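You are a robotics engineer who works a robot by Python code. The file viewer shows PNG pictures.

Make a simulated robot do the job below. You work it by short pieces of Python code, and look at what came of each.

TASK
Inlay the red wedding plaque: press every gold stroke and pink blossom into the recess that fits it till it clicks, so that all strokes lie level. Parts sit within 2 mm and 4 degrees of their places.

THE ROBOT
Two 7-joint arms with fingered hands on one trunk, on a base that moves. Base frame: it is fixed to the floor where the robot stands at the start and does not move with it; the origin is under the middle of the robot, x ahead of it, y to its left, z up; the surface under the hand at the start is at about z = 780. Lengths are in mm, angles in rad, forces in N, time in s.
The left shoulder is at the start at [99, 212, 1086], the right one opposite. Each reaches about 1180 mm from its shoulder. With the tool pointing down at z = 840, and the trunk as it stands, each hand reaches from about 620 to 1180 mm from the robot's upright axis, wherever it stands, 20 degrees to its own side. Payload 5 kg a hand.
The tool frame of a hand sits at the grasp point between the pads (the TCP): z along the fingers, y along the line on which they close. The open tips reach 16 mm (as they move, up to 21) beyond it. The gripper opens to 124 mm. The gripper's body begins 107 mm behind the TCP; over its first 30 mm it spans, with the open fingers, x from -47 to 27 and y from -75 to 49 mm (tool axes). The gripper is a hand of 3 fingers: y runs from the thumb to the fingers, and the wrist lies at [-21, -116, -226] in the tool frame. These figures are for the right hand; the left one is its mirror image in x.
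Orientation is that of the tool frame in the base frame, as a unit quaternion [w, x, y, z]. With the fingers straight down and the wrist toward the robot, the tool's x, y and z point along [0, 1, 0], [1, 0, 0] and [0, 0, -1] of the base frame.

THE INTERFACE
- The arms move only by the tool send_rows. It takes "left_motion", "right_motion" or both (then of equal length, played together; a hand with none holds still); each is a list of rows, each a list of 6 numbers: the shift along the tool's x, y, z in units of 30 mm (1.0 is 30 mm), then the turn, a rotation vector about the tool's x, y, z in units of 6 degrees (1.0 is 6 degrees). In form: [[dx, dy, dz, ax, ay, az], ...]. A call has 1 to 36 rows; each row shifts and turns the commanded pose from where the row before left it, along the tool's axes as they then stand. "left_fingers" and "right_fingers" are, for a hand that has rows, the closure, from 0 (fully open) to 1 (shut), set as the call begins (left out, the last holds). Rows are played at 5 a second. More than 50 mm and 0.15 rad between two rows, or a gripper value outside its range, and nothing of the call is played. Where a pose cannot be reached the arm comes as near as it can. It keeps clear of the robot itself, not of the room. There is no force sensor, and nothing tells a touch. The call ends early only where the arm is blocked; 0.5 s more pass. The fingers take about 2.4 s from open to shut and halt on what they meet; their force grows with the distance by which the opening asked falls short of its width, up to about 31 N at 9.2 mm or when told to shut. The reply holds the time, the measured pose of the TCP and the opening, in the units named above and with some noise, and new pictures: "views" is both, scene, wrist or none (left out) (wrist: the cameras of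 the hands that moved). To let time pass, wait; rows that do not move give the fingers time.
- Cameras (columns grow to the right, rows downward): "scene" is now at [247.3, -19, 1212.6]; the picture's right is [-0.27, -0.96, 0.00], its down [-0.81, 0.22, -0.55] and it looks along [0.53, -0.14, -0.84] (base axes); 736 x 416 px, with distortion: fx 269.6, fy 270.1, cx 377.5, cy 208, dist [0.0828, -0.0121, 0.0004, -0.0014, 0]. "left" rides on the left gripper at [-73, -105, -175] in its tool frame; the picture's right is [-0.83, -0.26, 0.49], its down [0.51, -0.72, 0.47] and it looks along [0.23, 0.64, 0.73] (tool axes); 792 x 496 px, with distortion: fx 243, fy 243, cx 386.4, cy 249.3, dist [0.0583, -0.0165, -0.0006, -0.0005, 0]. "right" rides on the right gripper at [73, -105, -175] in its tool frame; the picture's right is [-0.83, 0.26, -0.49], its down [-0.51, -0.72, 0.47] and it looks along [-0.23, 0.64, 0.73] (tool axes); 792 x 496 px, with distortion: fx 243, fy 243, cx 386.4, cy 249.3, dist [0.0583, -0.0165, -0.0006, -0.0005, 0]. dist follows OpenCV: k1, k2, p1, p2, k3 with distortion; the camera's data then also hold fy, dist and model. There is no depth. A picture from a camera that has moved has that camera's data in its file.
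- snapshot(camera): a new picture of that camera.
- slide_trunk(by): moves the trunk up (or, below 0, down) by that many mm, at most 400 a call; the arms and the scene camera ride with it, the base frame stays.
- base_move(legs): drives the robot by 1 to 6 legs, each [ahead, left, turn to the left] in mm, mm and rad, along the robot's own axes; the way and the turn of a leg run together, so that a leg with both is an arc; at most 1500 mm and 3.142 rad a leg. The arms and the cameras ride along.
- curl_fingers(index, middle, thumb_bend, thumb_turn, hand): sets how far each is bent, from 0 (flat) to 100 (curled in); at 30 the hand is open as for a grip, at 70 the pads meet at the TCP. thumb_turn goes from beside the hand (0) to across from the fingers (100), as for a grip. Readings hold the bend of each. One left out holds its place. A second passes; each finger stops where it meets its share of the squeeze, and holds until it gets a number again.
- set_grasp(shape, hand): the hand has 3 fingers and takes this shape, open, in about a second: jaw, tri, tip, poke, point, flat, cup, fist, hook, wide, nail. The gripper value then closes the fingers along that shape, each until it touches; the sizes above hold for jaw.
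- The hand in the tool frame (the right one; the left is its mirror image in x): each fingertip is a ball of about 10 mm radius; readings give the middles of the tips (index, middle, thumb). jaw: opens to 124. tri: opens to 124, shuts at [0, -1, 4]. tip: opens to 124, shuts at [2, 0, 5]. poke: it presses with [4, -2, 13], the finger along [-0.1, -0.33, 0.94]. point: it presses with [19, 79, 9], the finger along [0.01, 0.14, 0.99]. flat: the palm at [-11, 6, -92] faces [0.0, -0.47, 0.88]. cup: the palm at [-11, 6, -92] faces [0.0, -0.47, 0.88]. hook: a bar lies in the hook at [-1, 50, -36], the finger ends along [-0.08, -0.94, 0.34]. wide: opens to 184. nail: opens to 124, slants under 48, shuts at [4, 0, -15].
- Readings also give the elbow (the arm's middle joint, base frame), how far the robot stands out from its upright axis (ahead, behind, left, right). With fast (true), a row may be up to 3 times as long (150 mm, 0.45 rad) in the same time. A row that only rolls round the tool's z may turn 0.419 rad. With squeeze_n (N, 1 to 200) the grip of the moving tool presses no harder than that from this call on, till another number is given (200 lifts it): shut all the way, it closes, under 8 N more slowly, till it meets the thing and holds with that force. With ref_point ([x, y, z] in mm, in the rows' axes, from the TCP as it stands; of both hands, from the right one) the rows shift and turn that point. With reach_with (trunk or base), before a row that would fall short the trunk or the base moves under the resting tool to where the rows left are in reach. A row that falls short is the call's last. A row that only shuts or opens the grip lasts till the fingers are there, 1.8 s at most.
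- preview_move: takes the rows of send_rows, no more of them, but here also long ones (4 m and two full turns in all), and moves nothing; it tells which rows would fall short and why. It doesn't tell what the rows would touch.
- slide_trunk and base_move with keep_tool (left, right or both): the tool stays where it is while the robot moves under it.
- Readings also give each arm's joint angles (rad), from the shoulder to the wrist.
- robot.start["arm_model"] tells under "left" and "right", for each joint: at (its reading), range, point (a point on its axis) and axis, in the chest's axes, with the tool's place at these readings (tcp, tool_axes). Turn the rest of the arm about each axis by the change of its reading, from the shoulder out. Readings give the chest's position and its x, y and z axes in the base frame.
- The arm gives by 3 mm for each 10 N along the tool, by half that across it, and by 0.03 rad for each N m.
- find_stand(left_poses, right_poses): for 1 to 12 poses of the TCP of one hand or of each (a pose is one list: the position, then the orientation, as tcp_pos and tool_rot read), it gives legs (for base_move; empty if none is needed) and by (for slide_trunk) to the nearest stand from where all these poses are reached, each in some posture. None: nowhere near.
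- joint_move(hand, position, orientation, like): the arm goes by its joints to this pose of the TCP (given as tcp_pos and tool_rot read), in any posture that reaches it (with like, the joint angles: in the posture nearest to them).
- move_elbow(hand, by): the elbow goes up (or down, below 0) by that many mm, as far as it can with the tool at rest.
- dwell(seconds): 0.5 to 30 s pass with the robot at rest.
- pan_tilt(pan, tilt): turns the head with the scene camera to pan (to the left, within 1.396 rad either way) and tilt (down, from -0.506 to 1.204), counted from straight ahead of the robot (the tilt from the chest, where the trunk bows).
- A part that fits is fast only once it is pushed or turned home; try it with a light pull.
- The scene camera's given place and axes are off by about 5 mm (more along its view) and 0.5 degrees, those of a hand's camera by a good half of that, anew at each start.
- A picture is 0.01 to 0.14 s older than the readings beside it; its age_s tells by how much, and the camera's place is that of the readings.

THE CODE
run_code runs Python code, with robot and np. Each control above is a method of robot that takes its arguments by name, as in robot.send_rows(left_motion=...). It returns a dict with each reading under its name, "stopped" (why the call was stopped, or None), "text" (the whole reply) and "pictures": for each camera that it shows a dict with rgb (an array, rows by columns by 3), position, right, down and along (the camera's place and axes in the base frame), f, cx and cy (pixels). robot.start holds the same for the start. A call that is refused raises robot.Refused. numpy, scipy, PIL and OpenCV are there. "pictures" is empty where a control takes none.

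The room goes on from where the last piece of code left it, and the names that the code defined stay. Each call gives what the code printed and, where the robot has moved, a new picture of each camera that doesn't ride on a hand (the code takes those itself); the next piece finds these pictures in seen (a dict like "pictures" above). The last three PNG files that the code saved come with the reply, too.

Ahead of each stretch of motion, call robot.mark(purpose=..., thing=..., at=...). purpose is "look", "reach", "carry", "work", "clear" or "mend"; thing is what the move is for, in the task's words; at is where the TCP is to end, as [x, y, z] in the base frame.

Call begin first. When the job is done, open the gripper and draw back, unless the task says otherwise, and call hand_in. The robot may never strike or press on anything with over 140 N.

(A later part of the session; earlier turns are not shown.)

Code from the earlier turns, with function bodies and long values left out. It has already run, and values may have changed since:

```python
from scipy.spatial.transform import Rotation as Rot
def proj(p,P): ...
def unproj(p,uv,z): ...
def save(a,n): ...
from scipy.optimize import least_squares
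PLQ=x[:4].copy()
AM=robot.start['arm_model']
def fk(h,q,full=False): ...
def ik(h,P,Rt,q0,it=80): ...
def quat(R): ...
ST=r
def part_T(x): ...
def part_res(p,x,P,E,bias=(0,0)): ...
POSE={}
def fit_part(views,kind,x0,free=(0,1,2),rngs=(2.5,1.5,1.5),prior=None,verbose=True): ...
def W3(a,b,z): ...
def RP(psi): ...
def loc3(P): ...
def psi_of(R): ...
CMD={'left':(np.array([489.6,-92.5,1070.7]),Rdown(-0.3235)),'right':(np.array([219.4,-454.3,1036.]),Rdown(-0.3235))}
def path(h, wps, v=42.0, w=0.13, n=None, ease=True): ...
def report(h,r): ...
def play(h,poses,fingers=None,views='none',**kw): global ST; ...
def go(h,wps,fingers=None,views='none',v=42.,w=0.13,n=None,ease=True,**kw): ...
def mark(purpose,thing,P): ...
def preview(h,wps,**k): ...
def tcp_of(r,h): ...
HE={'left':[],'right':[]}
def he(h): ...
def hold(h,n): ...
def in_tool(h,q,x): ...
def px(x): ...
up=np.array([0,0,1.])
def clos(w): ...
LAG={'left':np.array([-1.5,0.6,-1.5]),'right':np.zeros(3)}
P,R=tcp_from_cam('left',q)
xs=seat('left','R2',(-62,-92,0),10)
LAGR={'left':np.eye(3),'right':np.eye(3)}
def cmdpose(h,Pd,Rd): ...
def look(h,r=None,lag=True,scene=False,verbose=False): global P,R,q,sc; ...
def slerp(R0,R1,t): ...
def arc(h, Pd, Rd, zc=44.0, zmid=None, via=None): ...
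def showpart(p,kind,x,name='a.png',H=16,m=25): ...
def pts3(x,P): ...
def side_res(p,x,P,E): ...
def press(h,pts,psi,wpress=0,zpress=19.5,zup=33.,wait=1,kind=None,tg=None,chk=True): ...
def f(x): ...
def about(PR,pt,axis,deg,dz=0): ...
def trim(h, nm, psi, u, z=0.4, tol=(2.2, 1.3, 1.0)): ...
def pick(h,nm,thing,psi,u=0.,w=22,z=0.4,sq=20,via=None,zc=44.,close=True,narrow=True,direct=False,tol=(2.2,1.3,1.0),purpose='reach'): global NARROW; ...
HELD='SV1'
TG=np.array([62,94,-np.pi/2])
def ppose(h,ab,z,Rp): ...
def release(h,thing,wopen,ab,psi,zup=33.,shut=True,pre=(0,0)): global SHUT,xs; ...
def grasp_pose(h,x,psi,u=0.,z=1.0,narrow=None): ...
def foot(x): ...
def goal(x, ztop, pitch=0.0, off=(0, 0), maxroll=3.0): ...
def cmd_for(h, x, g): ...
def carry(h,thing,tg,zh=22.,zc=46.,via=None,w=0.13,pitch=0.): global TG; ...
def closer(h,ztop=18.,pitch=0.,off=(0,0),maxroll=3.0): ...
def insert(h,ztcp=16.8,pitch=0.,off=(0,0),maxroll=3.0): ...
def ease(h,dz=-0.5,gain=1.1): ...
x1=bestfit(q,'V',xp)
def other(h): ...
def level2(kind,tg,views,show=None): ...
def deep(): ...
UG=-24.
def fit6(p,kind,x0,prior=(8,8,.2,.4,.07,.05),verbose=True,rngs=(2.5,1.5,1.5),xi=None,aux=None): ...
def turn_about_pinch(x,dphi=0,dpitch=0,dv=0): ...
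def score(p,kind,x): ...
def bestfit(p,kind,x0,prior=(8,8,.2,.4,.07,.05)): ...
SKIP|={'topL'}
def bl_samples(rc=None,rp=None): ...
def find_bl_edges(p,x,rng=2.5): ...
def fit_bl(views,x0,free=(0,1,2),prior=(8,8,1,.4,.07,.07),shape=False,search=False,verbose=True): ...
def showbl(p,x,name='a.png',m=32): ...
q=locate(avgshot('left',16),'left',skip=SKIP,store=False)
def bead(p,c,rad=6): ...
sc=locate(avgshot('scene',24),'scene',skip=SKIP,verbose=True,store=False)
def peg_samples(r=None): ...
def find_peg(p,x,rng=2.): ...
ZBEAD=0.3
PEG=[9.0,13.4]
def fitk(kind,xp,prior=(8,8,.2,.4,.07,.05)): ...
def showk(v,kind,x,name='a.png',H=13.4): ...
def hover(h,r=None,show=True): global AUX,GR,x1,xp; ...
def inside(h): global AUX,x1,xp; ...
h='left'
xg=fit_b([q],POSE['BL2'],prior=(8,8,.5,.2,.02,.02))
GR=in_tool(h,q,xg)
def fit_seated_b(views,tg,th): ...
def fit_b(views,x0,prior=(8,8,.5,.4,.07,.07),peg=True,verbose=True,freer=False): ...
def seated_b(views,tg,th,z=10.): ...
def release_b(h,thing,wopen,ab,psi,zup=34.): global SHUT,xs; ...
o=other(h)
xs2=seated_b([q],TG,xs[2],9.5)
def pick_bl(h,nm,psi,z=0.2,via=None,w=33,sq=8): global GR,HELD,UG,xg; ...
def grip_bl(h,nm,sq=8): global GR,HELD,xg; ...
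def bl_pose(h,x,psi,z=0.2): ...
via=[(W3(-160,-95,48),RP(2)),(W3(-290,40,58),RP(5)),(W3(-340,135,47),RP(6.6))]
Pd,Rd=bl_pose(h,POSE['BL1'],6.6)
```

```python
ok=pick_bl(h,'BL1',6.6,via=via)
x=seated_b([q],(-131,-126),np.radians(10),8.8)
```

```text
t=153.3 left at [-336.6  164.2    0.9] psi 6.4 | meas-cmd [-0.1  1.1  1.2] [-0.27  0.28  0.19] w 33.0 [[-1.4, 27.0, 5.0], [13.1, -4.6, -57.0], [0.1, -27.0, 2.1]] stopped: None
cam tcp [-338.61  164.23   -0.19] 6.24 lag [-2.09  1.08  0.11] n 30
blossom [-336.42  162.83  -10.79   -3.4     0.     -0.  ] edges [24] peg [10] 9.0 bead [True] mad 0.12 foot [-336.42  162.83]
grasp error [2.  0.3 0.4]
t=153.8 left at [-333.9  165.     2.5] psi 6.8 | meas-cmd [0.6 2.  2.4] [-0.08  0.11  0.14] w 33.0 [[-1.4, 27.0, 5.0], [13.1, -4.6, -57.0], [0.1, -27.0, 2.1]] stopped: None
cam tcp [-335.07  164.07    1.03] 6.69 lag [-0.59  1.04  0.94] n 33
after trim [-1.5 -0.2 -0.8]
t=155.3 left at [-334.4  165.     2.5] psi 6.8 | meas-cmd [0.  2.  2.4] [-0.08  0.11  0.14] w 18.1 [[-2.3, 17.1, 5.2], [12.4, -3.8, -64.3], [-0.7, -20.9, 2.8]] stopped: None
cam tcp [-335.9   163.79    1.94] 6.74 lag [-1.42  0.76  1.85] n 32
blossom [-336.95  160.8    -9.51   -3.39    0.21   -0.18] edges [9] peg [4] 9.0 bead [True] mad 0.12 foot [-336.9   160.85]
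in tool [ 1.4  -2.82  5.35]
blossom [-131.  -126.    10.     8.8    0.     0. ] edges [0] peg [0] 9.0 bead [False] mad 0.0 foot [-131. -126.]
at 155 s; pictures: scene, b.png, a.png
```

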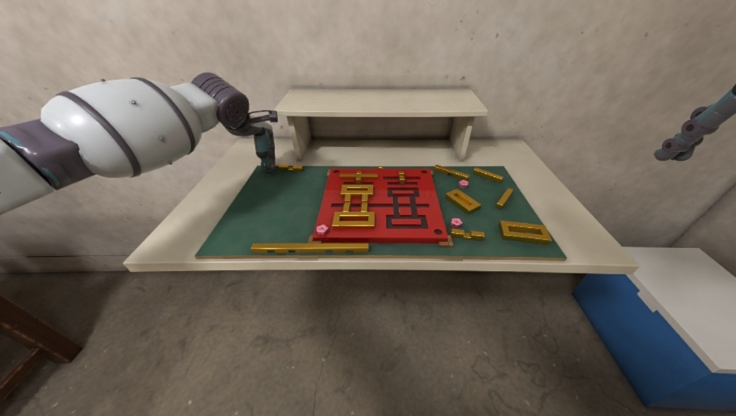

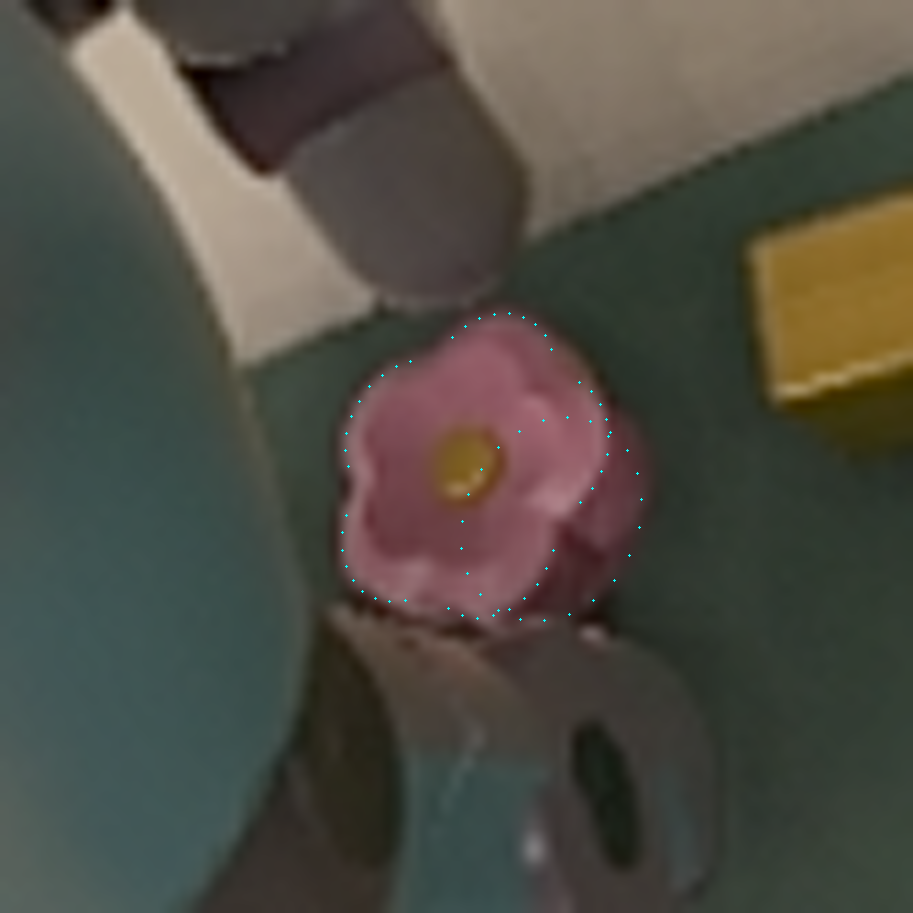

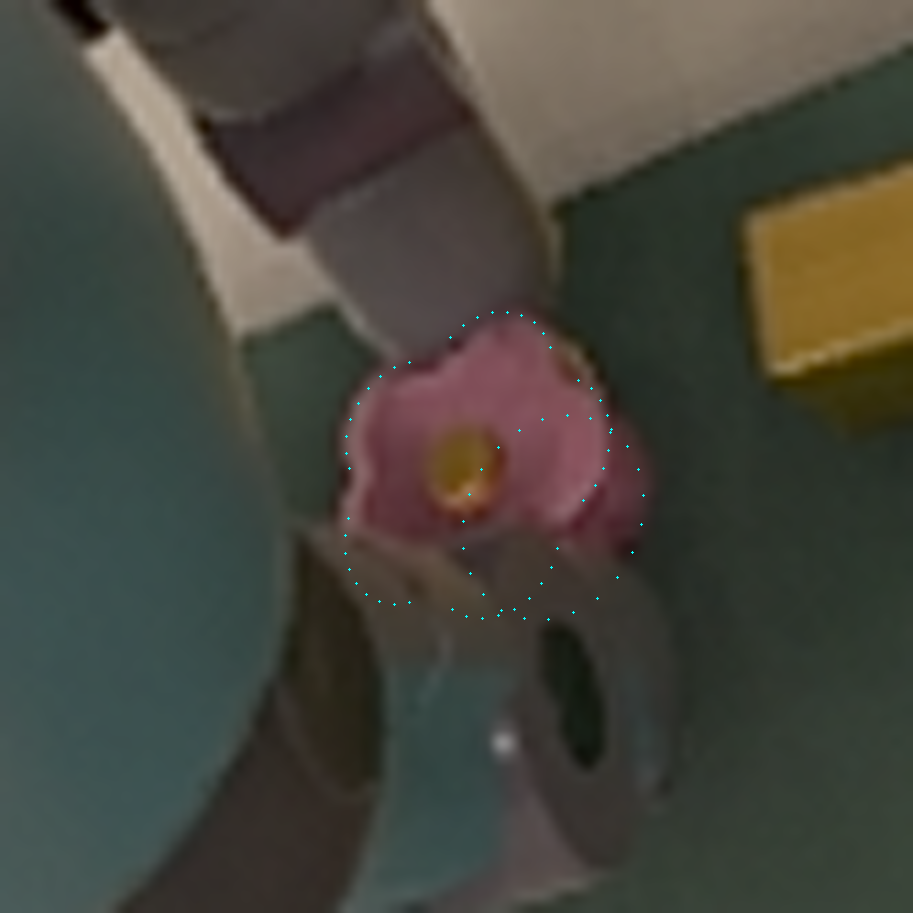

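```python
LAG[h]=np.array([-1.6,0.8,0.0])
via=[(W3(-332,140,44),RP(6)),(W3(-280,120,52),RP(3)),(W3(-160,123,48),RP(-2))]
carry(h,'pink blossom',(-131,126,-18),zh=21,zc=44,via=via)
```

```text
t=157.6 left at [-127.1  129.5   27.7] psi -1.7 | meas-cmd [0.8 1.5 1.3] [-0.33  0.14  0.16] w 17.2 [[-2.3, 17.1, 5.2], [13.1, -3.0, -70.3], [-0.7, -20.9, 2.8]] stopped: None
cam tcp [-128.76  129.91   27.26] -1.73 lag [-0.84  1.96  0.92] n 357
pred  [-130.24  127.14  -17.99   21.9     0.5    -0.06]
blossom [-130.16  126.81  -18.2    21.96    1.02   -0.64] edges [8, 8] peg [0, 1] 9.0 bead [True, False] mad 0.1 foot [-129.93  127.  ]
foot error [1.07 1.  ] phi -0.2
at 158 s; pictures: scene, a.png, b.png
```

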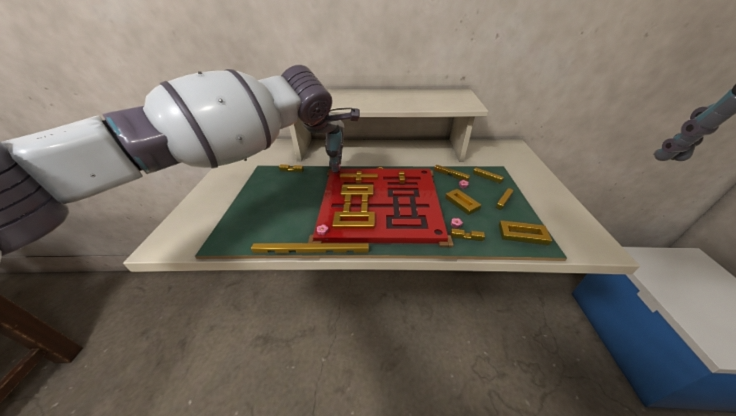

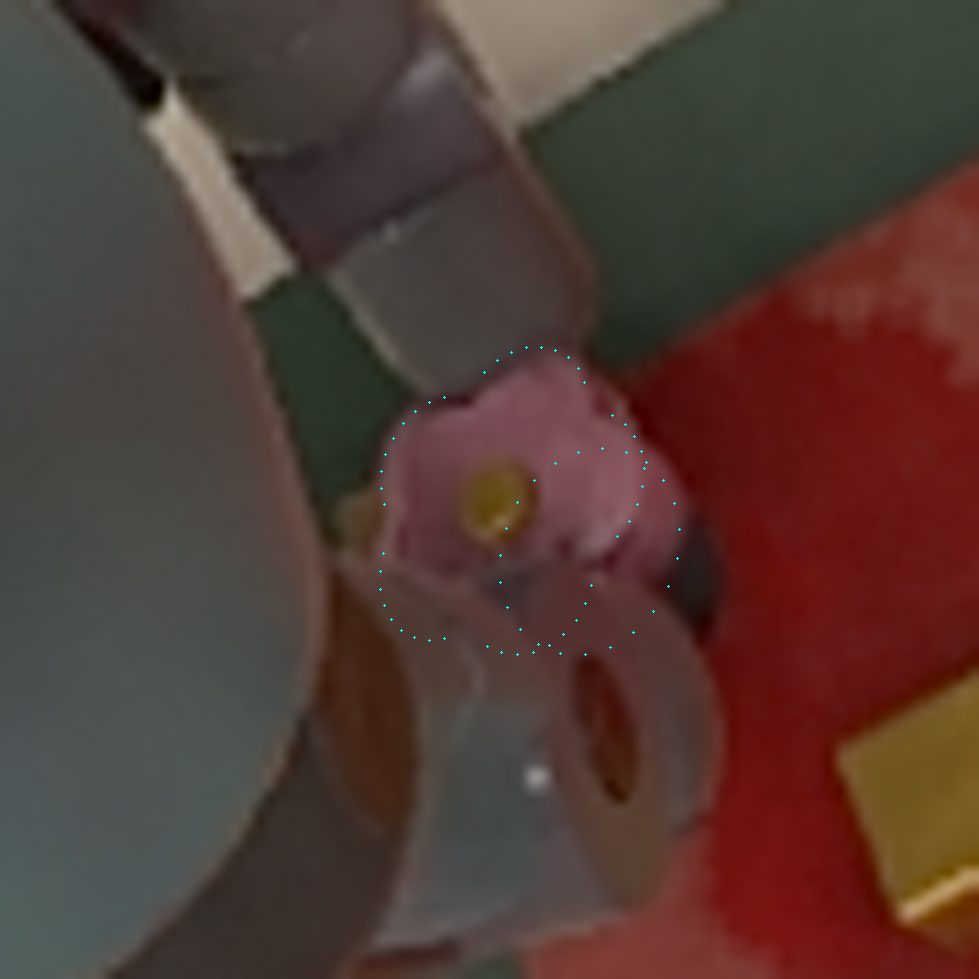

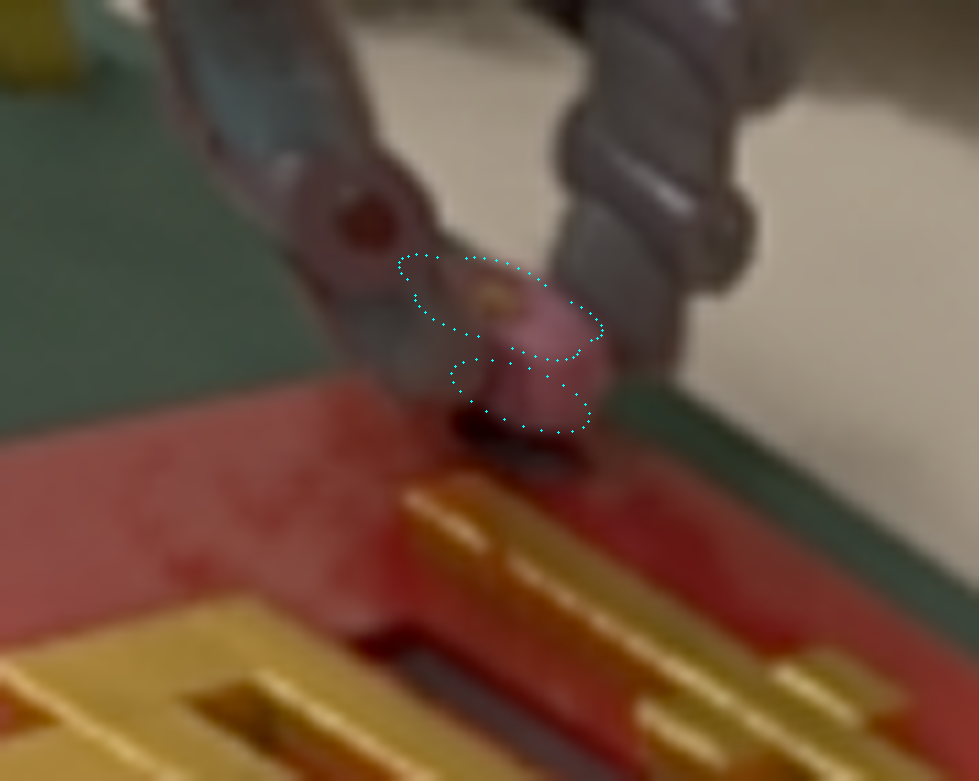

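```python
insert(h,ztcp=17.6,pitch=0.,maxroll=1.0,off=(0,-0.2))
```

```text
t=158.5 left at [-127.5  128.2   18.4] psi -1.8 | meas-cmd [1.3 1.5 1.7] [-0.18 -0.07  0.46] w 17.3 [[-2.3, 17.1, 5.2], [13.1, -3.0, -70.3], [-0.7, -20.9, 2.8]] stopped: None
cam tcp [-129.05  128.55   18.01] -1.81 lag [-0.26  1.86  1.33] n 344
pred  [-130.49  125.45  -18.28   12.73    0.87   -0.25]
blossom [-130.49  125.69  -20.42   12.73    0.81    1.  ] edges [9, 1] peg [0, 0] 9.0 bead [True, False] mad 0.06 foot [-130.65  125.96]
at 159 s; pictures: scene, a.png, b.png
```

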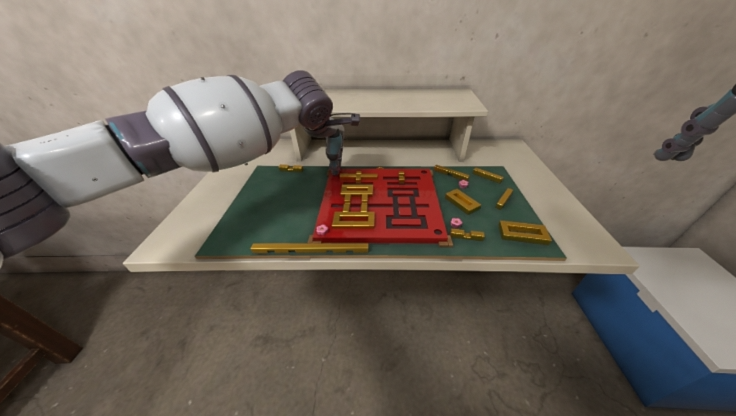

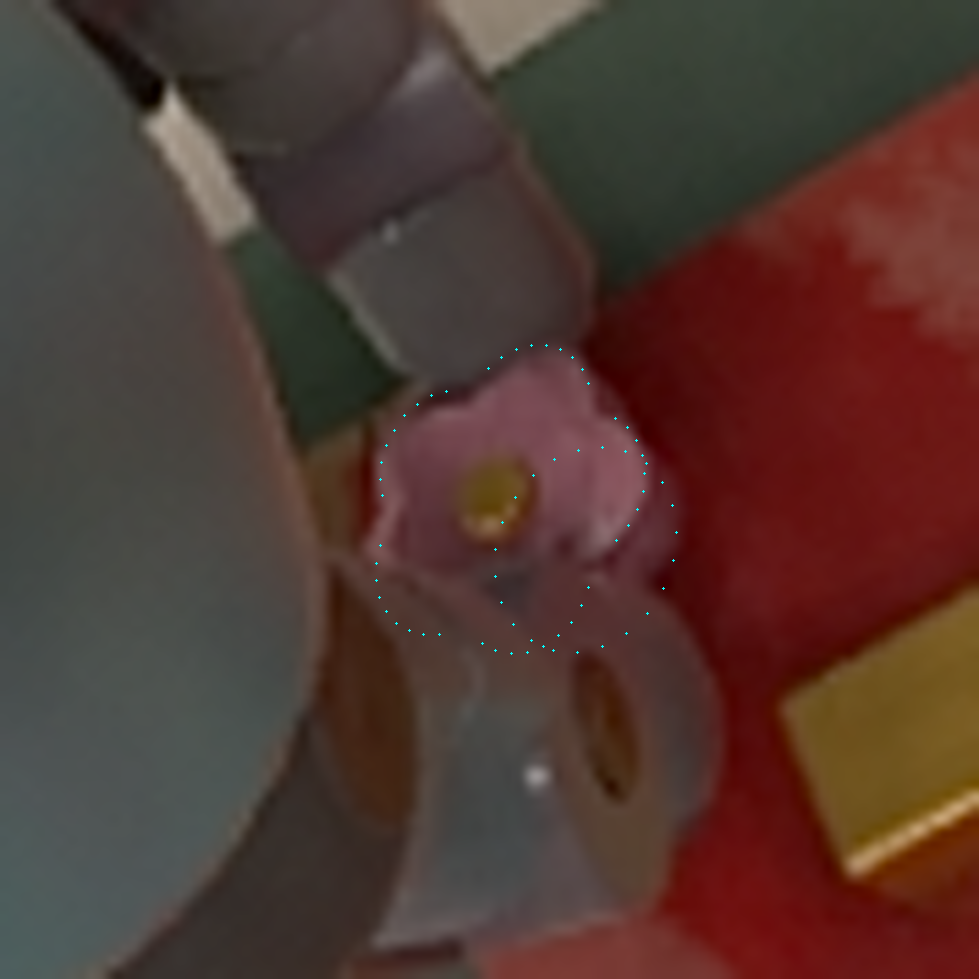

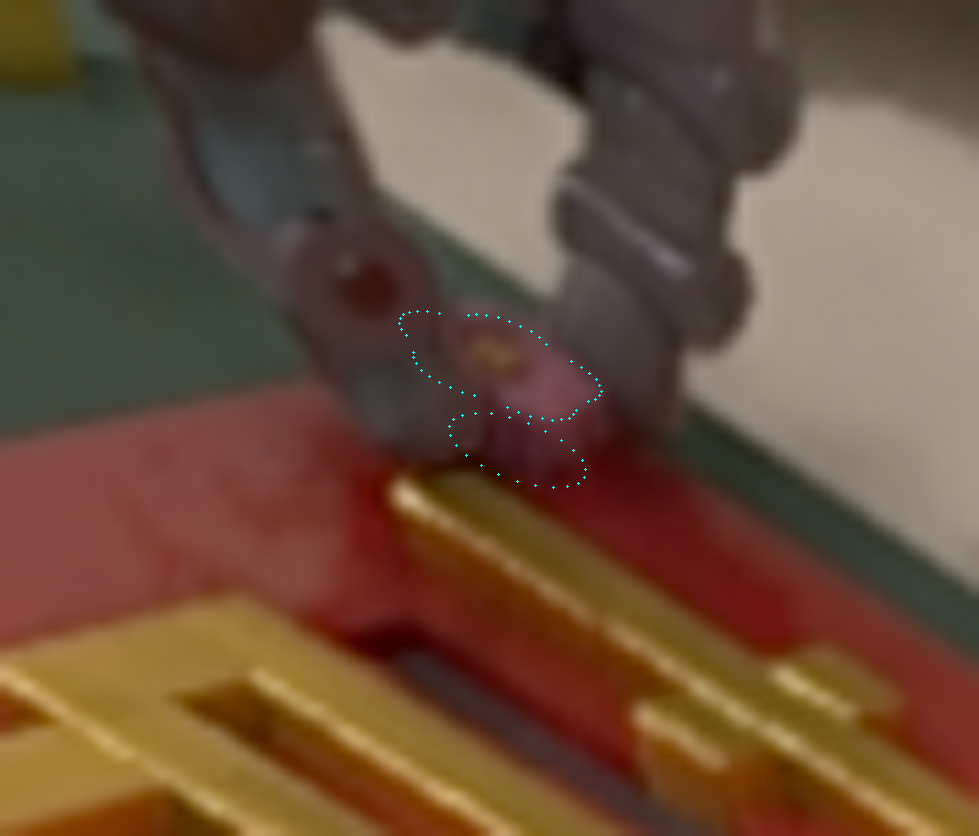

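```python
LAG[h]=np.array([-0.6,1.6,0.9])
release_b(h,'pink blossom',27,(-131,126),-1.8)
xf=fit_b([q],xs,peg=False,verbose=False)
if np.hypot(*(xf[:2]-TG[:2]))<1.2 and xs[3]<12.5:
    press(h,[(-131,126)],-1.8,wpress=0,wait=2,zpress=17.5,zup=34,chk=False)
    look(h,None,lag=False); xs2=seated_b([q],TG,xs[2],9.); fit_b([q],xs2,peg=False); showbl(q,xs2,'b.png',m=34)
```

```text
t=160.8 left at [-133.1  124.8   35.2] psi -1.8 | meas-cmd [0.3 0.3 2.1] [0.1  0.27 0.18] w 29.3 [[-1.6, 23.2, 5.5], [13.1, -4.7, -57.2], [0.1, -23.8, 3.0]] stopped: None
cam tcp [-135.01  125.55   34.43] -1.76 lag [-1.62  1.06  1.33] n 373
blossom [-131.    126.01  -20.31    9.93   -0.54   -0.  ] edges [40] peg [0] 9.0 bead [True] mad 0.06 foot [-131.05  125.89]
blossom [-131.    126.01  -19.72    9.91   -1.6     0.43] edges [39] peg [0] 9.0 bead [True] mad 0.07 foot [-131.24  125.68]
t=162.5 left at [-132.7  128.1   23.8] psi -1.7 | meas-cmd [-0.3  3.1  7.6] [-0.57  0.16  0.05] w 5.0 [[-2.6, 13.1, 6.4], [12.9, -3.6, -57.5], [0.2, -17.1, 4.1]] stopped: None
cam tcp [-134.13  127.47   23.21] -1.71 lag [-1.74  2.44  7.04] n 351
blossom [-130.97  126.02  -17.81    8.51   -0.05   -0.08] edges [10] peg [0] 9.0 bead [True] mad 0.08 foot [-130.95  126.  ]
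blossom [-130.77  126.11  -19.92    8.51   -0.28   -1.62] edges [10] peg [0] 9.0 bead [True] mad 0.05 foot [-130.42  125.91]
at 162 s; pictures: scene, a.png, b.png
```

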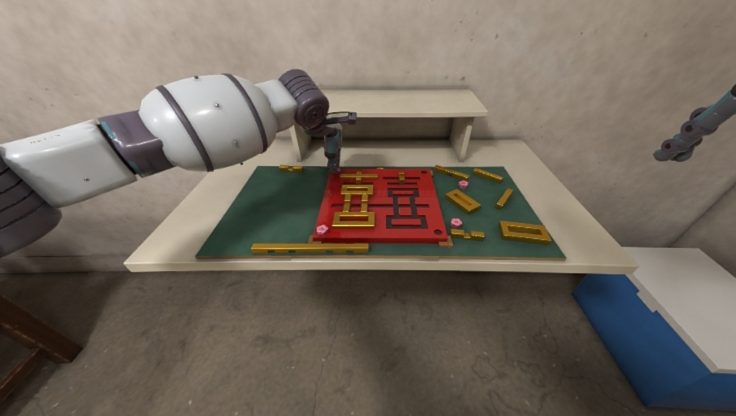

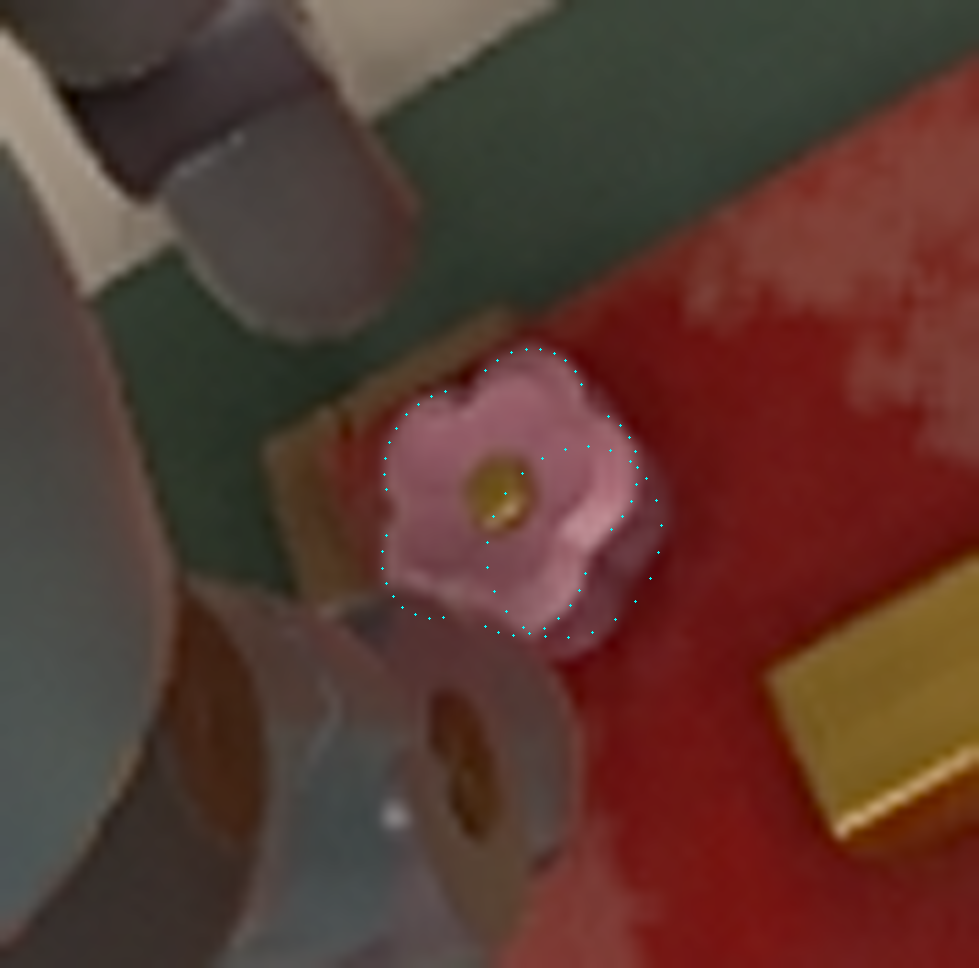

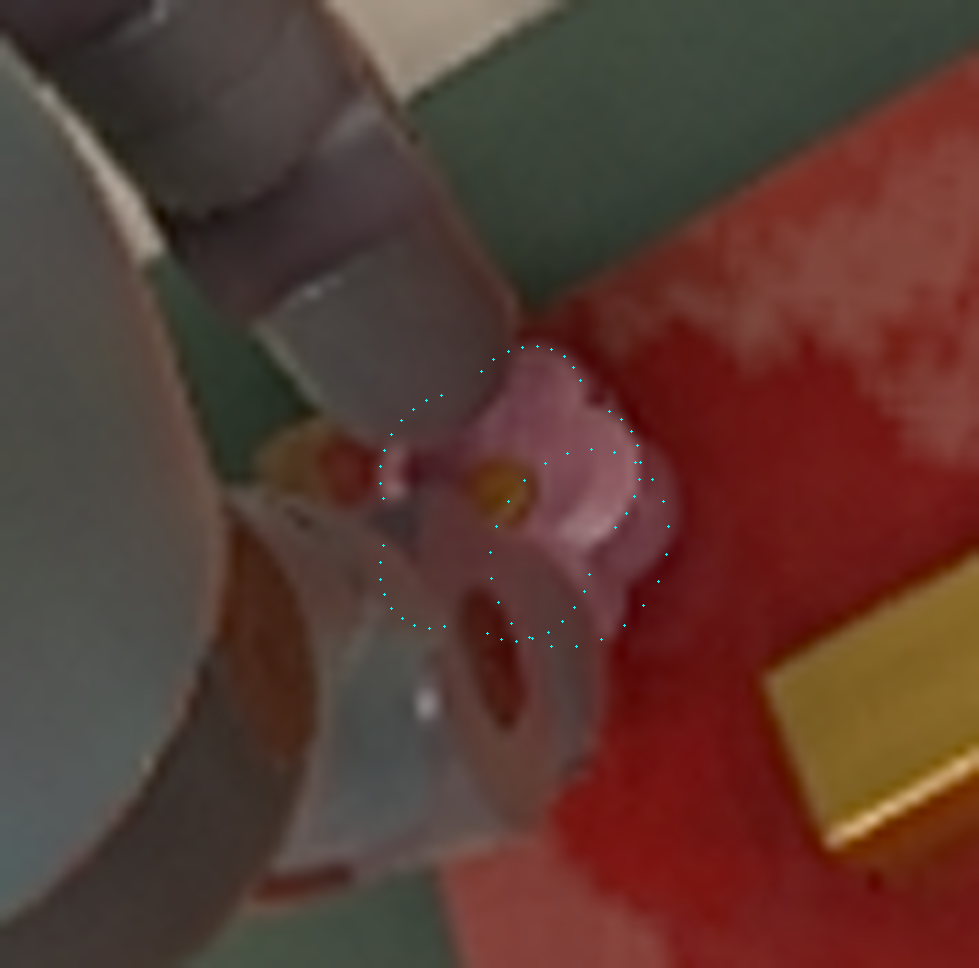

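```python
SKIP.add('hTL')
def campose(h,Pt,Rt,like):
    t,M=he(h); Rc=M@Rt.T; p=dict(like); p['position']=Pt+Rt@t; p['right'],p['down'],p['along']=Rc[0],Rc[1],Rc[2]; return p
pp=campose('left',P,R,q); print(pp['position']-q['position'],pp['along']-q['along'])
tg=np.array([W3(a,b,12) for a,b in [(62,-92),(131,-126),(62,25),(62,94),(131,126),(-62,66),(84,-32)]])
for cand in [(-215,30,60,-35),(-215,30,45,-20),(-200,-30,45,-25),(-200,0,45,-35),(-220,60,45,-40)]:
    pp=campose('left',W3(*cand[:3]),RP(cand[3]),q); print(cand,np.round(loc3(pp['position'])),np.round(proj(pp,tg)).astype(int).tolist())
print(ST['left_joints'] if 'left_joints' in ST else ST.keys())
print({k:px(np.r_[v,np.zeros(6-len(v))]) for k,v in POSE.items()})
```

```text
[0. 0. 0.] [-0. -0. -0.]
(-215, 30, 60, -35) [-215. -101.  233.] [[675, 98], [755, 37], [527, 109], [472, 113], [475, 79], [445, 188], [597, 88]]
(-215, 30, 45, -20) [-181.  -97.  218.] [[806, 119], [757, 120], [605, 97], [534, 92], [550, 46], [475, 181], [708, 83]]
(-200, -30, 45, -25) [-177. -159.  218.] [[642, 109], [748, 48], [510, 105], [462, 103], [475, 65], [418, 177], [577, 90]]
(-200, 0, 45, -35) [-200. -131.  218.] [[625, 98], [708, 35], [494, 109], [445, 113], [449, 80], [415, 187], [557, 89]]
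(-220, 60, 45, -40) [-231.  -71.  218.] [[697, 65], [762, 5], [534, 92], [474, 102], [471, 70], [455, 179], [608, 64]]
dict_keys(['stopped', 'text', 'clock', 'left_tcp_pos', 'left_tool_rot', 'left_width', 'left_shape', 'left_bend', 'left_fingertips', 'left_joint angles', 'left_elbow', 'right_tcp_pos', 'right_tool_rot', 'right_width', 'right_shape', 'right_bend', 'right_fingertips', 'right_joint angles', 'right_elbow', "left joints allow a turn about the tool's z of", 'trunk travel left (down, up)', 'robot x, y, heading', 'stands out', 'chest position', 'chest axes', 'head pan, tilt', 'pictures'])
{'V1': array([-275.  ,  160.31,   -5.35,   -2.7 ,    0.  ,    0.  ]), 'T1': array([-207.13,   99.04,  -80.23,   -2.7 ,    0.  ,    0.  ]), 'R2a': array([-319.12,   57.6 ,  -22.38,   -2.7 ,    0.  ,    0.  ]), 'R1a': array([-313.82,  -48.98,   34.31,   -2.7 ,    0.  ,    0.  ]), 'SV1': array([-188.42,   -2.13,   -6.21,   -2.7 ,    0.  ,    0.  ]), 'SV2': array([-177.46,  -46.35,  -62.08,   -2.7 ,    0.  ,    0.  ]), 'V2': array([-209.5 ,  -99.25,   -2.16,   -2.7 ,    0.  ,    0.  ]), 'V3': array([-371.71, -139.55,  -84.59,   -2.7 ,    0.  ,    0.  ]), 'LONG': array([-149.67, -166.85,    0.  ,   -2.7 ,    0.  ,    0.  ]), 'T2': array([214.48, 137.54, -35.8 ,  -2.7 ,   0.  ,   0.  ]), 'S1': array([318.36, 123.41, -39.56,  -2.7 ,   0.  ,   0.  ]), 'R1b': array([216.26,  -0.8 , -57.22,  -2.7 ,   0.  ,   0.  ]), 'S2': array([328.29,  10.62,  52.79,  -2.7 ,   0.  ,   0.  ]), 'V4': array([ 198.22, -124.12,   -9.04,   -2.7 ,    0.  ,    0.  ]), 'R2b': array([ 326.9 , -114.32,   -9.23,   -2.7 ,    0.  ,    0.  ]), 'BL1': array([-336.42,  162.83,  -10.79,   -3.4 ,    0.  ,   -0.  ]), 'BL2': array([-240.4 ,  -47.39,   29.28,   -3.4 ,    0.  ,    0.  ]), 'BL3': array([236.7 ,  75.36,  13.64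,  -3.4 ,   0.  ,   0.  ]), 'BL4': array([181.6 , -87.13,  52.82,  -3.4 ,   0.  ,   0.  ])}
at 162 s; pictures: none, as the robot has not moved
```

```python
print(ST['left_joint angles'],ST['right_joint angles'],ST['left_elbow'],ST['right_elbow'])
Pr,Rr=tcp_of(ST,'right'); print(loc3(Pr),psi_of(Rr),np.round(Rr,2))
cp=np.array(ST['chest position']); ca=np.array(ST['chest axes']); print(cp,ca)
print(AM['right']['range'])
```

```text
[2.072, 0.618, -1.44, 1.456, 0.962, -1.168, 0.895] [1.021, 2.026, -0.197, 2.272, 1.641, -0.935, 0.693] [446.5, 399.8, 1040.1] [-336.8, -504.7, 1291.1]
[ 423.30702722 -259.19381288  226.76574968] -0.2836944526639302 [[ 0.32  0.95  0.  ]
 [ 0.95 -0.32 -0.  ]
 [-0.    0.   -1.  ]]
[-103.    97.8 1099.3] [[ 0.7666 -0.2574 -0.5883]
 [ 0.3184  0.948   0.0001]
 [ 0.5577 -0.1874  0.8086]]
[[-1.15192, 2.96706], [-0.40143, 2.56563], [-2.56563, 2.56563], [0.03491, 2.51327], [-2.86234, 2.86234], [-2.00713, 2.00713], [-3.00197, 3.00197]]
at 162 s; pictures: none, as the robot has not moved
```

```python
cp=np.array(ST['chest position']); ca=np.array(ST['chest axes']).T
def fkw(h,qq):
    p_,Rt,pts,_=fk(h,qq,True); return cp+ca@p_,ca@Rt,cp+pts@ca.T
def ikw(h,Pw,Rw,q0): return ik(h,ca.T@(Pw-cp),ca.T@Rw,q0)
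q0=np.array(ST['right_joint angles']); print(loc3(fkw('right',q0)[0]),loc3(fkw('left',np.array(ST['left_joint angles']))[0]))
Pt=W3(330,-125,85); Rt=RP(-9)
for like in ([1.8,0.9,-1.0,1.6,1.2,-1.1,0.2],[1.6,0.7,-0.8,1.7,1.0,-1.1,0.3]):
    q1,err,mg,pts=ikw('right',Pt,Rt,like); print(np.round(q1,2),round(err,2),round(mg,2))
    for t in np.linspace(0,1,11):
        p_,R_,pts=fkw('right',q0+(q1-q0)*t); print('  ',np.round(loc3(p_)),'tilt',round(np.degrees(np.arccos(-R_[2,2]))),'elbow',np.round(loc3(pts[3])),'wrist',np.round(loc3(pts[5])))
# posture for the later poses
qq=q1
for nm,(a,b,z,psi) in dict(R2b=(327,-114,1,-9),R2p=(62,-92,17,0),R1b=(216,0,1,33),R1p=(62,25,17,90),R1x=(216,0,1,-57),V4=(215,-127,1,-9),V4p=(84,-50,17,90),V4q=(84,-14,17,-90),T2=(234,123,1,-36),T2p=(86,94,17,0),S1=(318,123,1,50),S2=(328,10,1,-37),S2x=(328,10,1,143),Sp=(-62,66,17,90),Sq=(62,66,17,90),Sr=(62,66,17,-90)).items():
    q2,err,mg,pts=ikw('right',W3(a,b,z),RP(psi),q1); print(nm,np.round(q2,2),round(err,1),round(mg,2),'elbow',np.round(loc3(cp+ca@pts[3])))
```

```text
[ 424.65593974 -258.99747618  228.69610278] [-131.01498116  128.2460786    24.27783564]
[ 1.87  1.23 -1.12  2.16  1.   -1.42  1.05] 0.0 0.35
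   [ 425. -259.  229.] tilt 1 elbow [ 645. -770.  482.] wrist [ 446. -375.  454.]
   [ 442. -256.  210.] tilt 2 elbow [ 661. -770.  443.] wrist [ 464. -373.  435.]
   [ 452. -250.  190.] tilt 4 elbow [ 674. -764.  405.] wrist [ 476. -368.  414.]
   [ 455. -242.  169.] tilt 5 elbow [ 683. -751.  369.] wrist [ 480. -358.  393.]
   [ 451. -230.  148.] tilt 6 elbow [ 689. -733.  335.] wrist [ 478. -345.  373.]
   [ 441. -216.  129.] tilt 7 elbow [ 692. -709.  305.] wrist [ 468. -330.  355.]
   [ 426. -199.  112.] tilt 7 elbow [ 690. -681.  279.] wrist [ 452. -312.  339.]
   [ 406. -181.   99.] tilt 6 elbow [ 686. -648.  258.] wrist [ 430. -293.  327.]
   [ 383. -163.   90.] tilt 5 elbow [ 678. -613.  244.] wrist [ 402. -275.  318.]
   [ 357. -144.   86.] tilt 3 elbow [ 667. -577.  235.] wrist [ 369. -258.  313.]
   [ 330. -125.   85.] tilt 0 elbow [ 653. -539.  233.] wrist [ 333. -243.  311.]
[ 1.79  1.21 -1.02  2.16  0.98 -1.45  1.04] 0.0 0.35
   [ 425. -259.  229.] tilt 1 elbow [ 645. -770.  482.] wrist [ 446. -375.  454.]
   [ 441. -255.  211.] tilt 2 elbow [ 661. -768.  443.] wrist [ 463. -372.  435.]
   [ 451. -249.  190.] tilt 3 elbow [ 674. -761.  405.] wrist [ 474. -366.  415.]
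   [ 454. -240.  170.] tilt 4 elbow [ 684. -748.  368.] wrist [ 478. -356.  395.]
   [ 450. -229.  149.] tilt 5 elbow [ 689. -729.  334.] wrist [ 475. -344.  375.]
   [ 441. -215.  130.] tilt 6 elbow [ 692. -706.  303.] wrist [ 466. -328.  357.]
   [ 426. -198.  114.] tilt 6 elbow [ 690. -678.  276.] wrist [ 450. -311.  341.]
   [ 407. -181.  101.] tilt 5 elbow [ 685. -646.  253.] wrist [ 428. -293.  328.]
   [ 384. -162.   92.] tilt 4 elbow [ 677. -611.  236.] wrist [ 401. -275.  319.]
   [ 358. -144.   86.] tilt 2 elbow [ 665. -575.  225.] wrist [ 369. -258.  313.]
   [ 330. -125.   85.] tilt 0 elbow [ 651. -538.  219.] wrist [ 333. -243.  311.]
R2b [ 1.72  1.21 -1.14  2.13  0.85 -1.32  1.09] 0.0 0.38 elbow [ 648. -539.  201.]
R2p [ 2.    0.72 -1.43  2.07  0.82 -1.49  1.33] 0.0 0.44 elbow [ 503. -348.  211.]
R1b [ 1.77  0.91 -1.1   1.75  1.21 -1.1   0.2 ] 0.0 0.76 elbow [ 571. -427.  162.]
R1p [ 1.89  0.53 -1.11  1.32  1.72 -1.36 -0.88] 0.0 0.65 elbow [ 427. -311.  163.]
R1x [ 2.19  0.69 -1.68  1.74  0.97 -1.76  2.01] 0.0 0.25 elbow [ 492. -333.  274.]
V4 [ 1.86  1.03 -1.31  2.2   0.79 -1.47  1.31] 0.0 0.31 elbow [ 605. -459.  197.]
V4p [ 1.84  0.68 -1.11  1.59  1.73 -1.32 -0.77] 0.0 0.69 elbow [ 490. -352.  156.]
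V4q [ 2.42  0.31 -1.97  1.47  1.52 -1.84  2.66] 0.0 0.17 elbow [ 326. -265.  367.]
T2 [ 1.99  0.63 -1.35  1.43  0.75 -1.52  1.39] 0.0 0.48 elbow [ 466. -323.  203.]
T2p [ 1.94  0.56 -1.26  1.54  0.82 -1.34  0.95] 0.0 0.67 elbow [ 437. -311.  181.]
S1 [ 1.83  0.73 -0.98  1.12  1.54 -1.21 -0.63] 0.0 0.8 elbow [ 509. -364.  163.]
S2 [ 1.95  0.93 -1.35  1.79  0.79 -1.55  1.47] 0.0 0.46 elbow [ 577. -419.  211.]
S2x [ 2.11  0.63 -1.51  0.92  2.04 -1.91 -2.13] 0.0 0.1 elbow [ 468. -319.  246.]
Sp [ 1.93  0.27 -1.12  1.08  1.65 -1.34 -0.88] 0.0 0.67 elbow [ 311. -266.  172.]
Sq [ 1.91  0.45 -1.1   1.14  1.72 -1.39 -0.97] 0.0 0.61 elbow [ 393. -293.  171.]
Sr [ 2.33  0.18 -1.91  1.14  1.43 -1.86  2.46] 0.0 0.15 elbow [ 265. -249.  332.]
at 162 s; pictures: none, as the robot has not moved
```

```python
h='left'; LAG[h]=np.array([-1.4,0.8,0.3])
mark('clear','pink blossom',W3(-205,10,45))
r=go(h,[(W3(-134,125,38),RP(-2)),(W3(-150,100,52),RP(-10)),(W3(-205,10,46),RP(-35))],fingers=clos(22))
look(h,r)
for tgb,th in (((-131,126),-19),((-131,-126),10)): seated_b([q],tgb,np.radians(th),8.8)
h='right'
Pd,Rd=W3(329,-118,70),RP(-9.2)
mark('reach','gold stroke (large ring)',W3(327,-114,1.3))
r=robot.set_grasp(shape='tip',hand='right'); print(r['right_width'],r['right_fingertips'])
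r=robot.joint_move(hand='right',position=[float(v) for v in Pd],orientation=[float(v) for v in quat(Rd)],like=[1.82,1.2,-1.15,2.15,0.9,-1.38,1.08])
CMD[h]=(Pd,Rd); ST=r; report(h,r); print(r['right_joint angles'],r['text'][:300])
look(h,r,verbose=True)
print(HE['right'][0][0],HE['right'][-1][0],he('left')[0])
POSE['R2b'],_=fit_part([q],'R2',POSE['R2b']); showpart(q,'R2',POSE['R2b'])
save(np.clip(q['rgb'],0,255).astype(np.uint8),'b.png')
```

```text
t=164.4 left at [-204.5    9.6   46.6] psi -35.3 | meas-cmd [ 0.5 -0.4  0.6] [-0.22  0.65  0.32] w 21.1 [[-2.1, 19.9, 5.6], [12.9, -3.6, -57.5], [0.5, -22.6, 3.1]] stopped: None
cam tcp [-205.6     9.81   46.77] -35.32 lag [-0.6  -0.19  0.77] n 893
blossom [-130.94  125.99  -21.72    8.82    0.07   -0.04] edges [39] peg [0] 9.0 bead [True] mad 0.08 foot [-130.93  126.  ]
blossom [-131.04 -125.94    9.37    9.12   -0.08   -0.14] edges [44] peg [0] 9.0 bead [False] mad 0.1 foot [-131.   -125.95]
116.4 [[-0.4, 70.8, 2.6], [-13.0, -3.3, -51.0], [-0.2, -72.1, 1.6]]
t=168.6 right at [ 328.3 -118.1   69.3] psi -9.3 | meas-cmd [-0.7 -0.1 -0.7] [ 0.16 -0.04  0.11] w 116.4 [[-0.4, 70.8, 2.6], [-13.1, -4.1, -57.2], [-0.2, -72.1, 1.6]] stopped: None
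[1.791, 1.208, -1.054, 2.15, 0.962, -1.429, 1.049] clock: 168.6
left_tcp_pos: [672.2, 56.0, 853.7]
left_tool_rot: [-0.001, 0.95, 0.312, 0.004]
left_width: 21.1
left_shape: tip
left_bend: [62.0, 93.0, 63.0, 100.0]
left_fingertips: [[-2.1, 19.9, 5.6], [12.9, -3.6, -57.5], [0.5, -22.6, 3.1]]
left_joint angles: [2.046, 0.93, -1.37, 1.728, 1.36, -1.025, 
right n 597 mad 0.063 e [0.43 0.12 0.79] [0.03 0.02 0.11]
cam tcp [ 328.42 -118.64   69.35] -9.33 lag [-0.58 -0.64 -0.65] n 597
[  73.49003847 -102.99564305 -174.46896515] [  72.7923002  -104.58741538 -174.46940593] [ -75.70972393 -107.34744852 -172.63119959]
R2 [ 326.56 -114.86   -9.27   -2.7     0.      0.  ] [247] mad 0.05 bias [0.05 0.06]
at 169 s; pictures: scene, a.png, b.png
```

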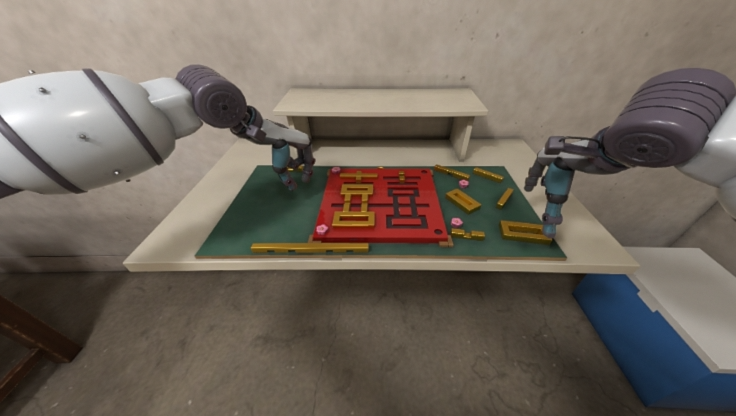

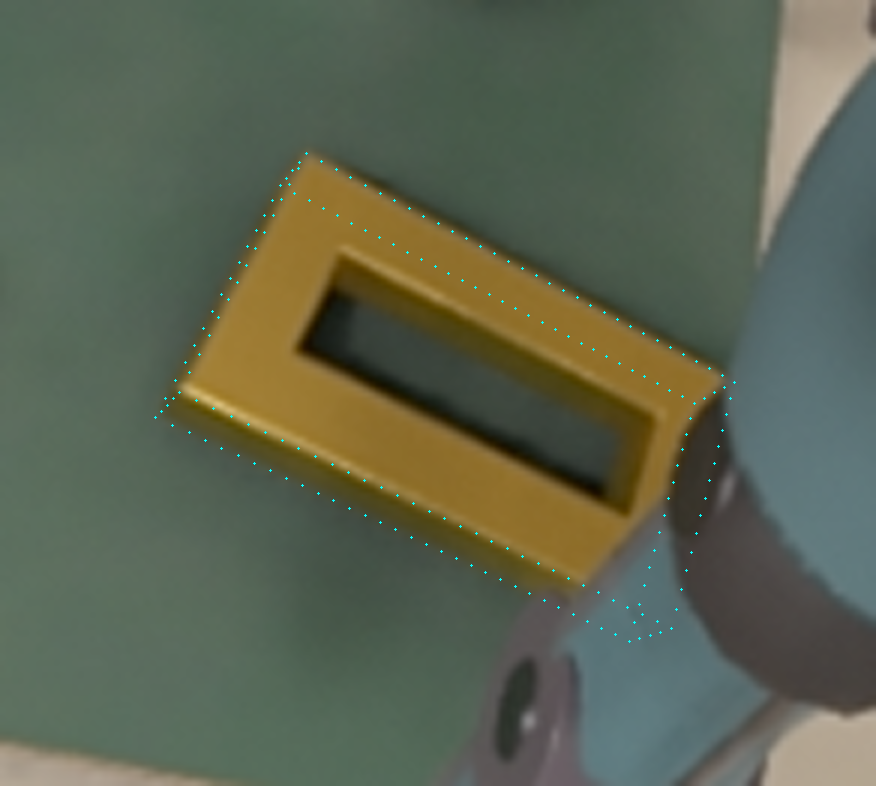

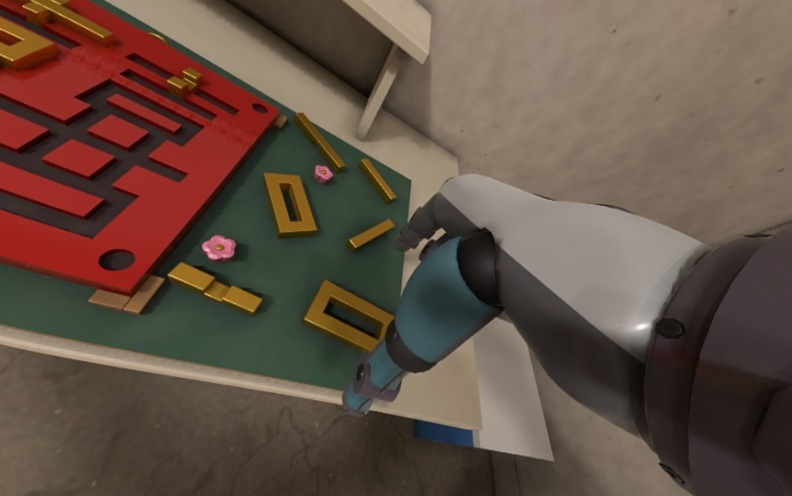

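```python
UG=0
ok=pick(h,'R2b','gold stroke (large ring)',-9.3,u=0.,w=60,z=1.3,sq=14,via=[],narrow=False,tol=(2.5,2.5,1.2))
save(np.clip(q['rgb'],0,255).astype(np.uint8),'b.png')
```

```text
t=170.7 right at [ 328.  -113.4    1.8] psi -9.3 | meas-cmd [ 0.7 -0.2 -0.2] [0.07 0.03 0.14] w 60.9 [[1.1, 35.1, 4.0], [-13.1, -4.1, -57.2], [0.2, -43.7, 3.3]] stopped: None
cam tcp [ 327.68 -113.47    1.65] -9.35 lag [ 0.37 -0.24 -0.31] n 427
R2 [ 326.27 -115.19   -9.45   -2.7     0.      0.  ] [176] mad 0.08 bias [0.05 0.02]
grasp error (tool axes) [-1.1  0.9 -0.3]
t=172.7 right at [ 328.1 -113.4    1.7] psi -9.3 | meas-cmd [ 0.8 -0.2 -0.3] [0.07 0.03 0.14] w 42.6 [[0.6, 29.6, 4.7], [-12.4, -4.3, -68.3], [0.3, -33.8, 1.9]] stopped: None
cam tcp [ 328.02 -113.59    1.4 ] -9.34 lag [ 0.71 -0.35 -0.55] n 426
fit6 R2 [ 326.15 -115.06   -8.68   -2.68   -0.05    0.55] 163 27 [] mad 0.07 foot [ 326.02 -115.05]
in tool [ 1.6  -1.76  4.09]
at 173 s; pictures: scene, a.png, b.png
```

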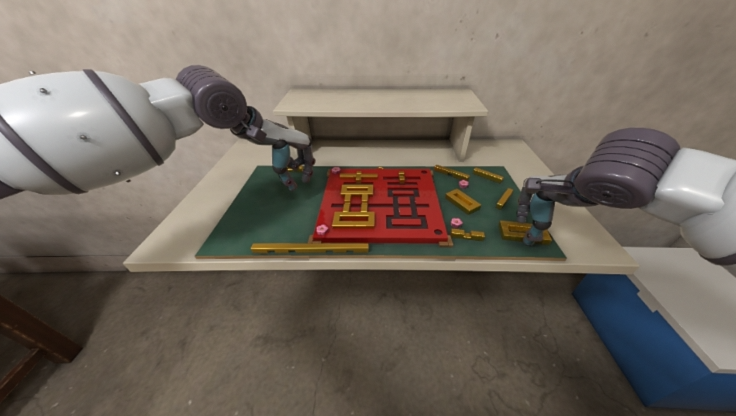

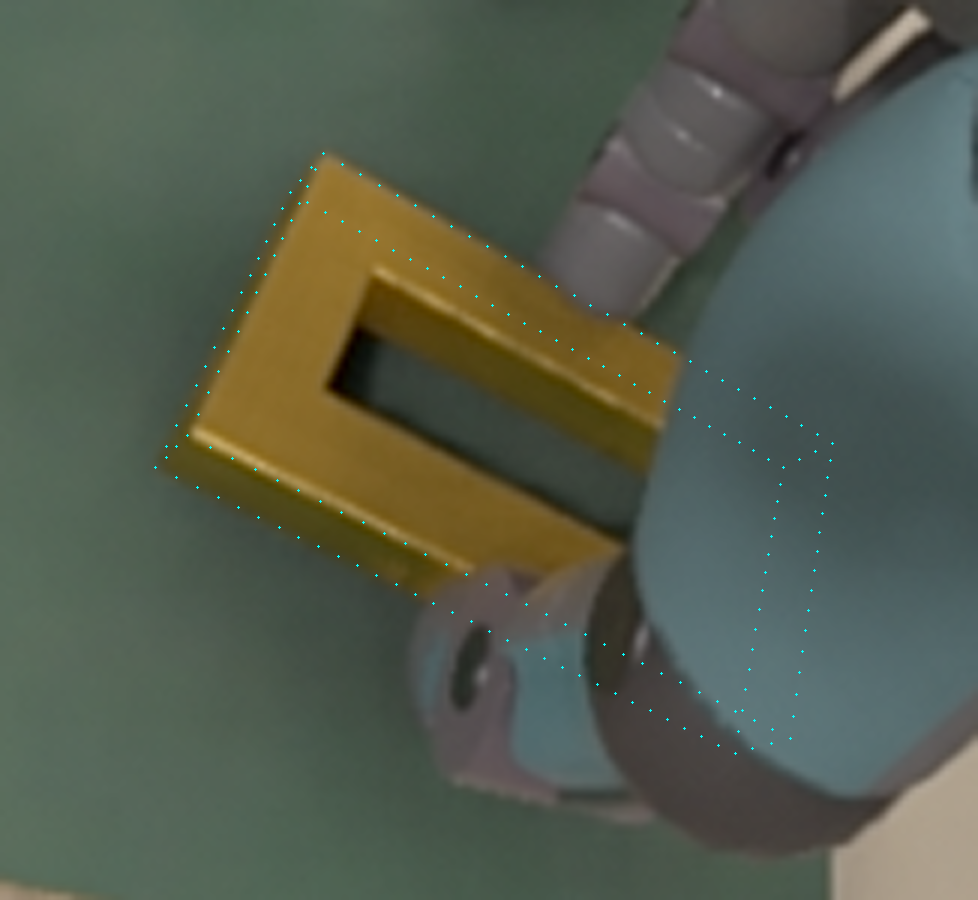

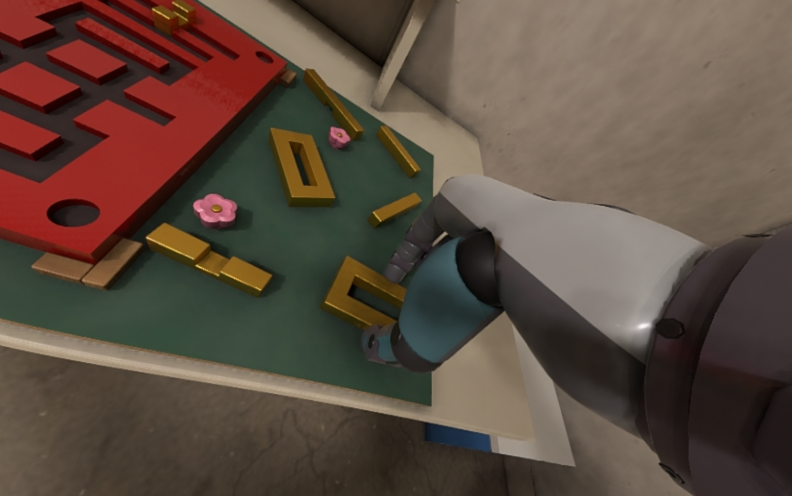

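```python
LAG[h]=np.array([0.3,-0.3,-0.3])
carry(h,'gold stroke (large ring)',(62,-92,0),zh=22,zc=46)
```

```text
t=175.4 right at [ 64.8 -89.6  25.3] psi -0.4 | meas-cmd [ 1.5  0.3 -1.1] [-0.04 -0.06 -0.12] w 42.6 [[0.6, 29.6, 4.7], [-12.2, -3.0, -71.6], [0.3, -33.8, 1.9]] stopped: None
cam tcp [ 65.11 -90.5   25.8 ] -0.42 lag [ 1.83 -0.55 -0.61] n 509
pred  [ 63.55 -92.24   0.25  21.69  -0.01  -0.15]
fit6 R2 [ 63.44 -92.56  -0.07  22.07  -0.29  -1.04] 145 27 [268] mad 0.14 foot [ 63.7  -92.63]
foot error [ 1.7  -0.63] phi -0.07
at 175 s; pictures: scene, a.png, b.png
```

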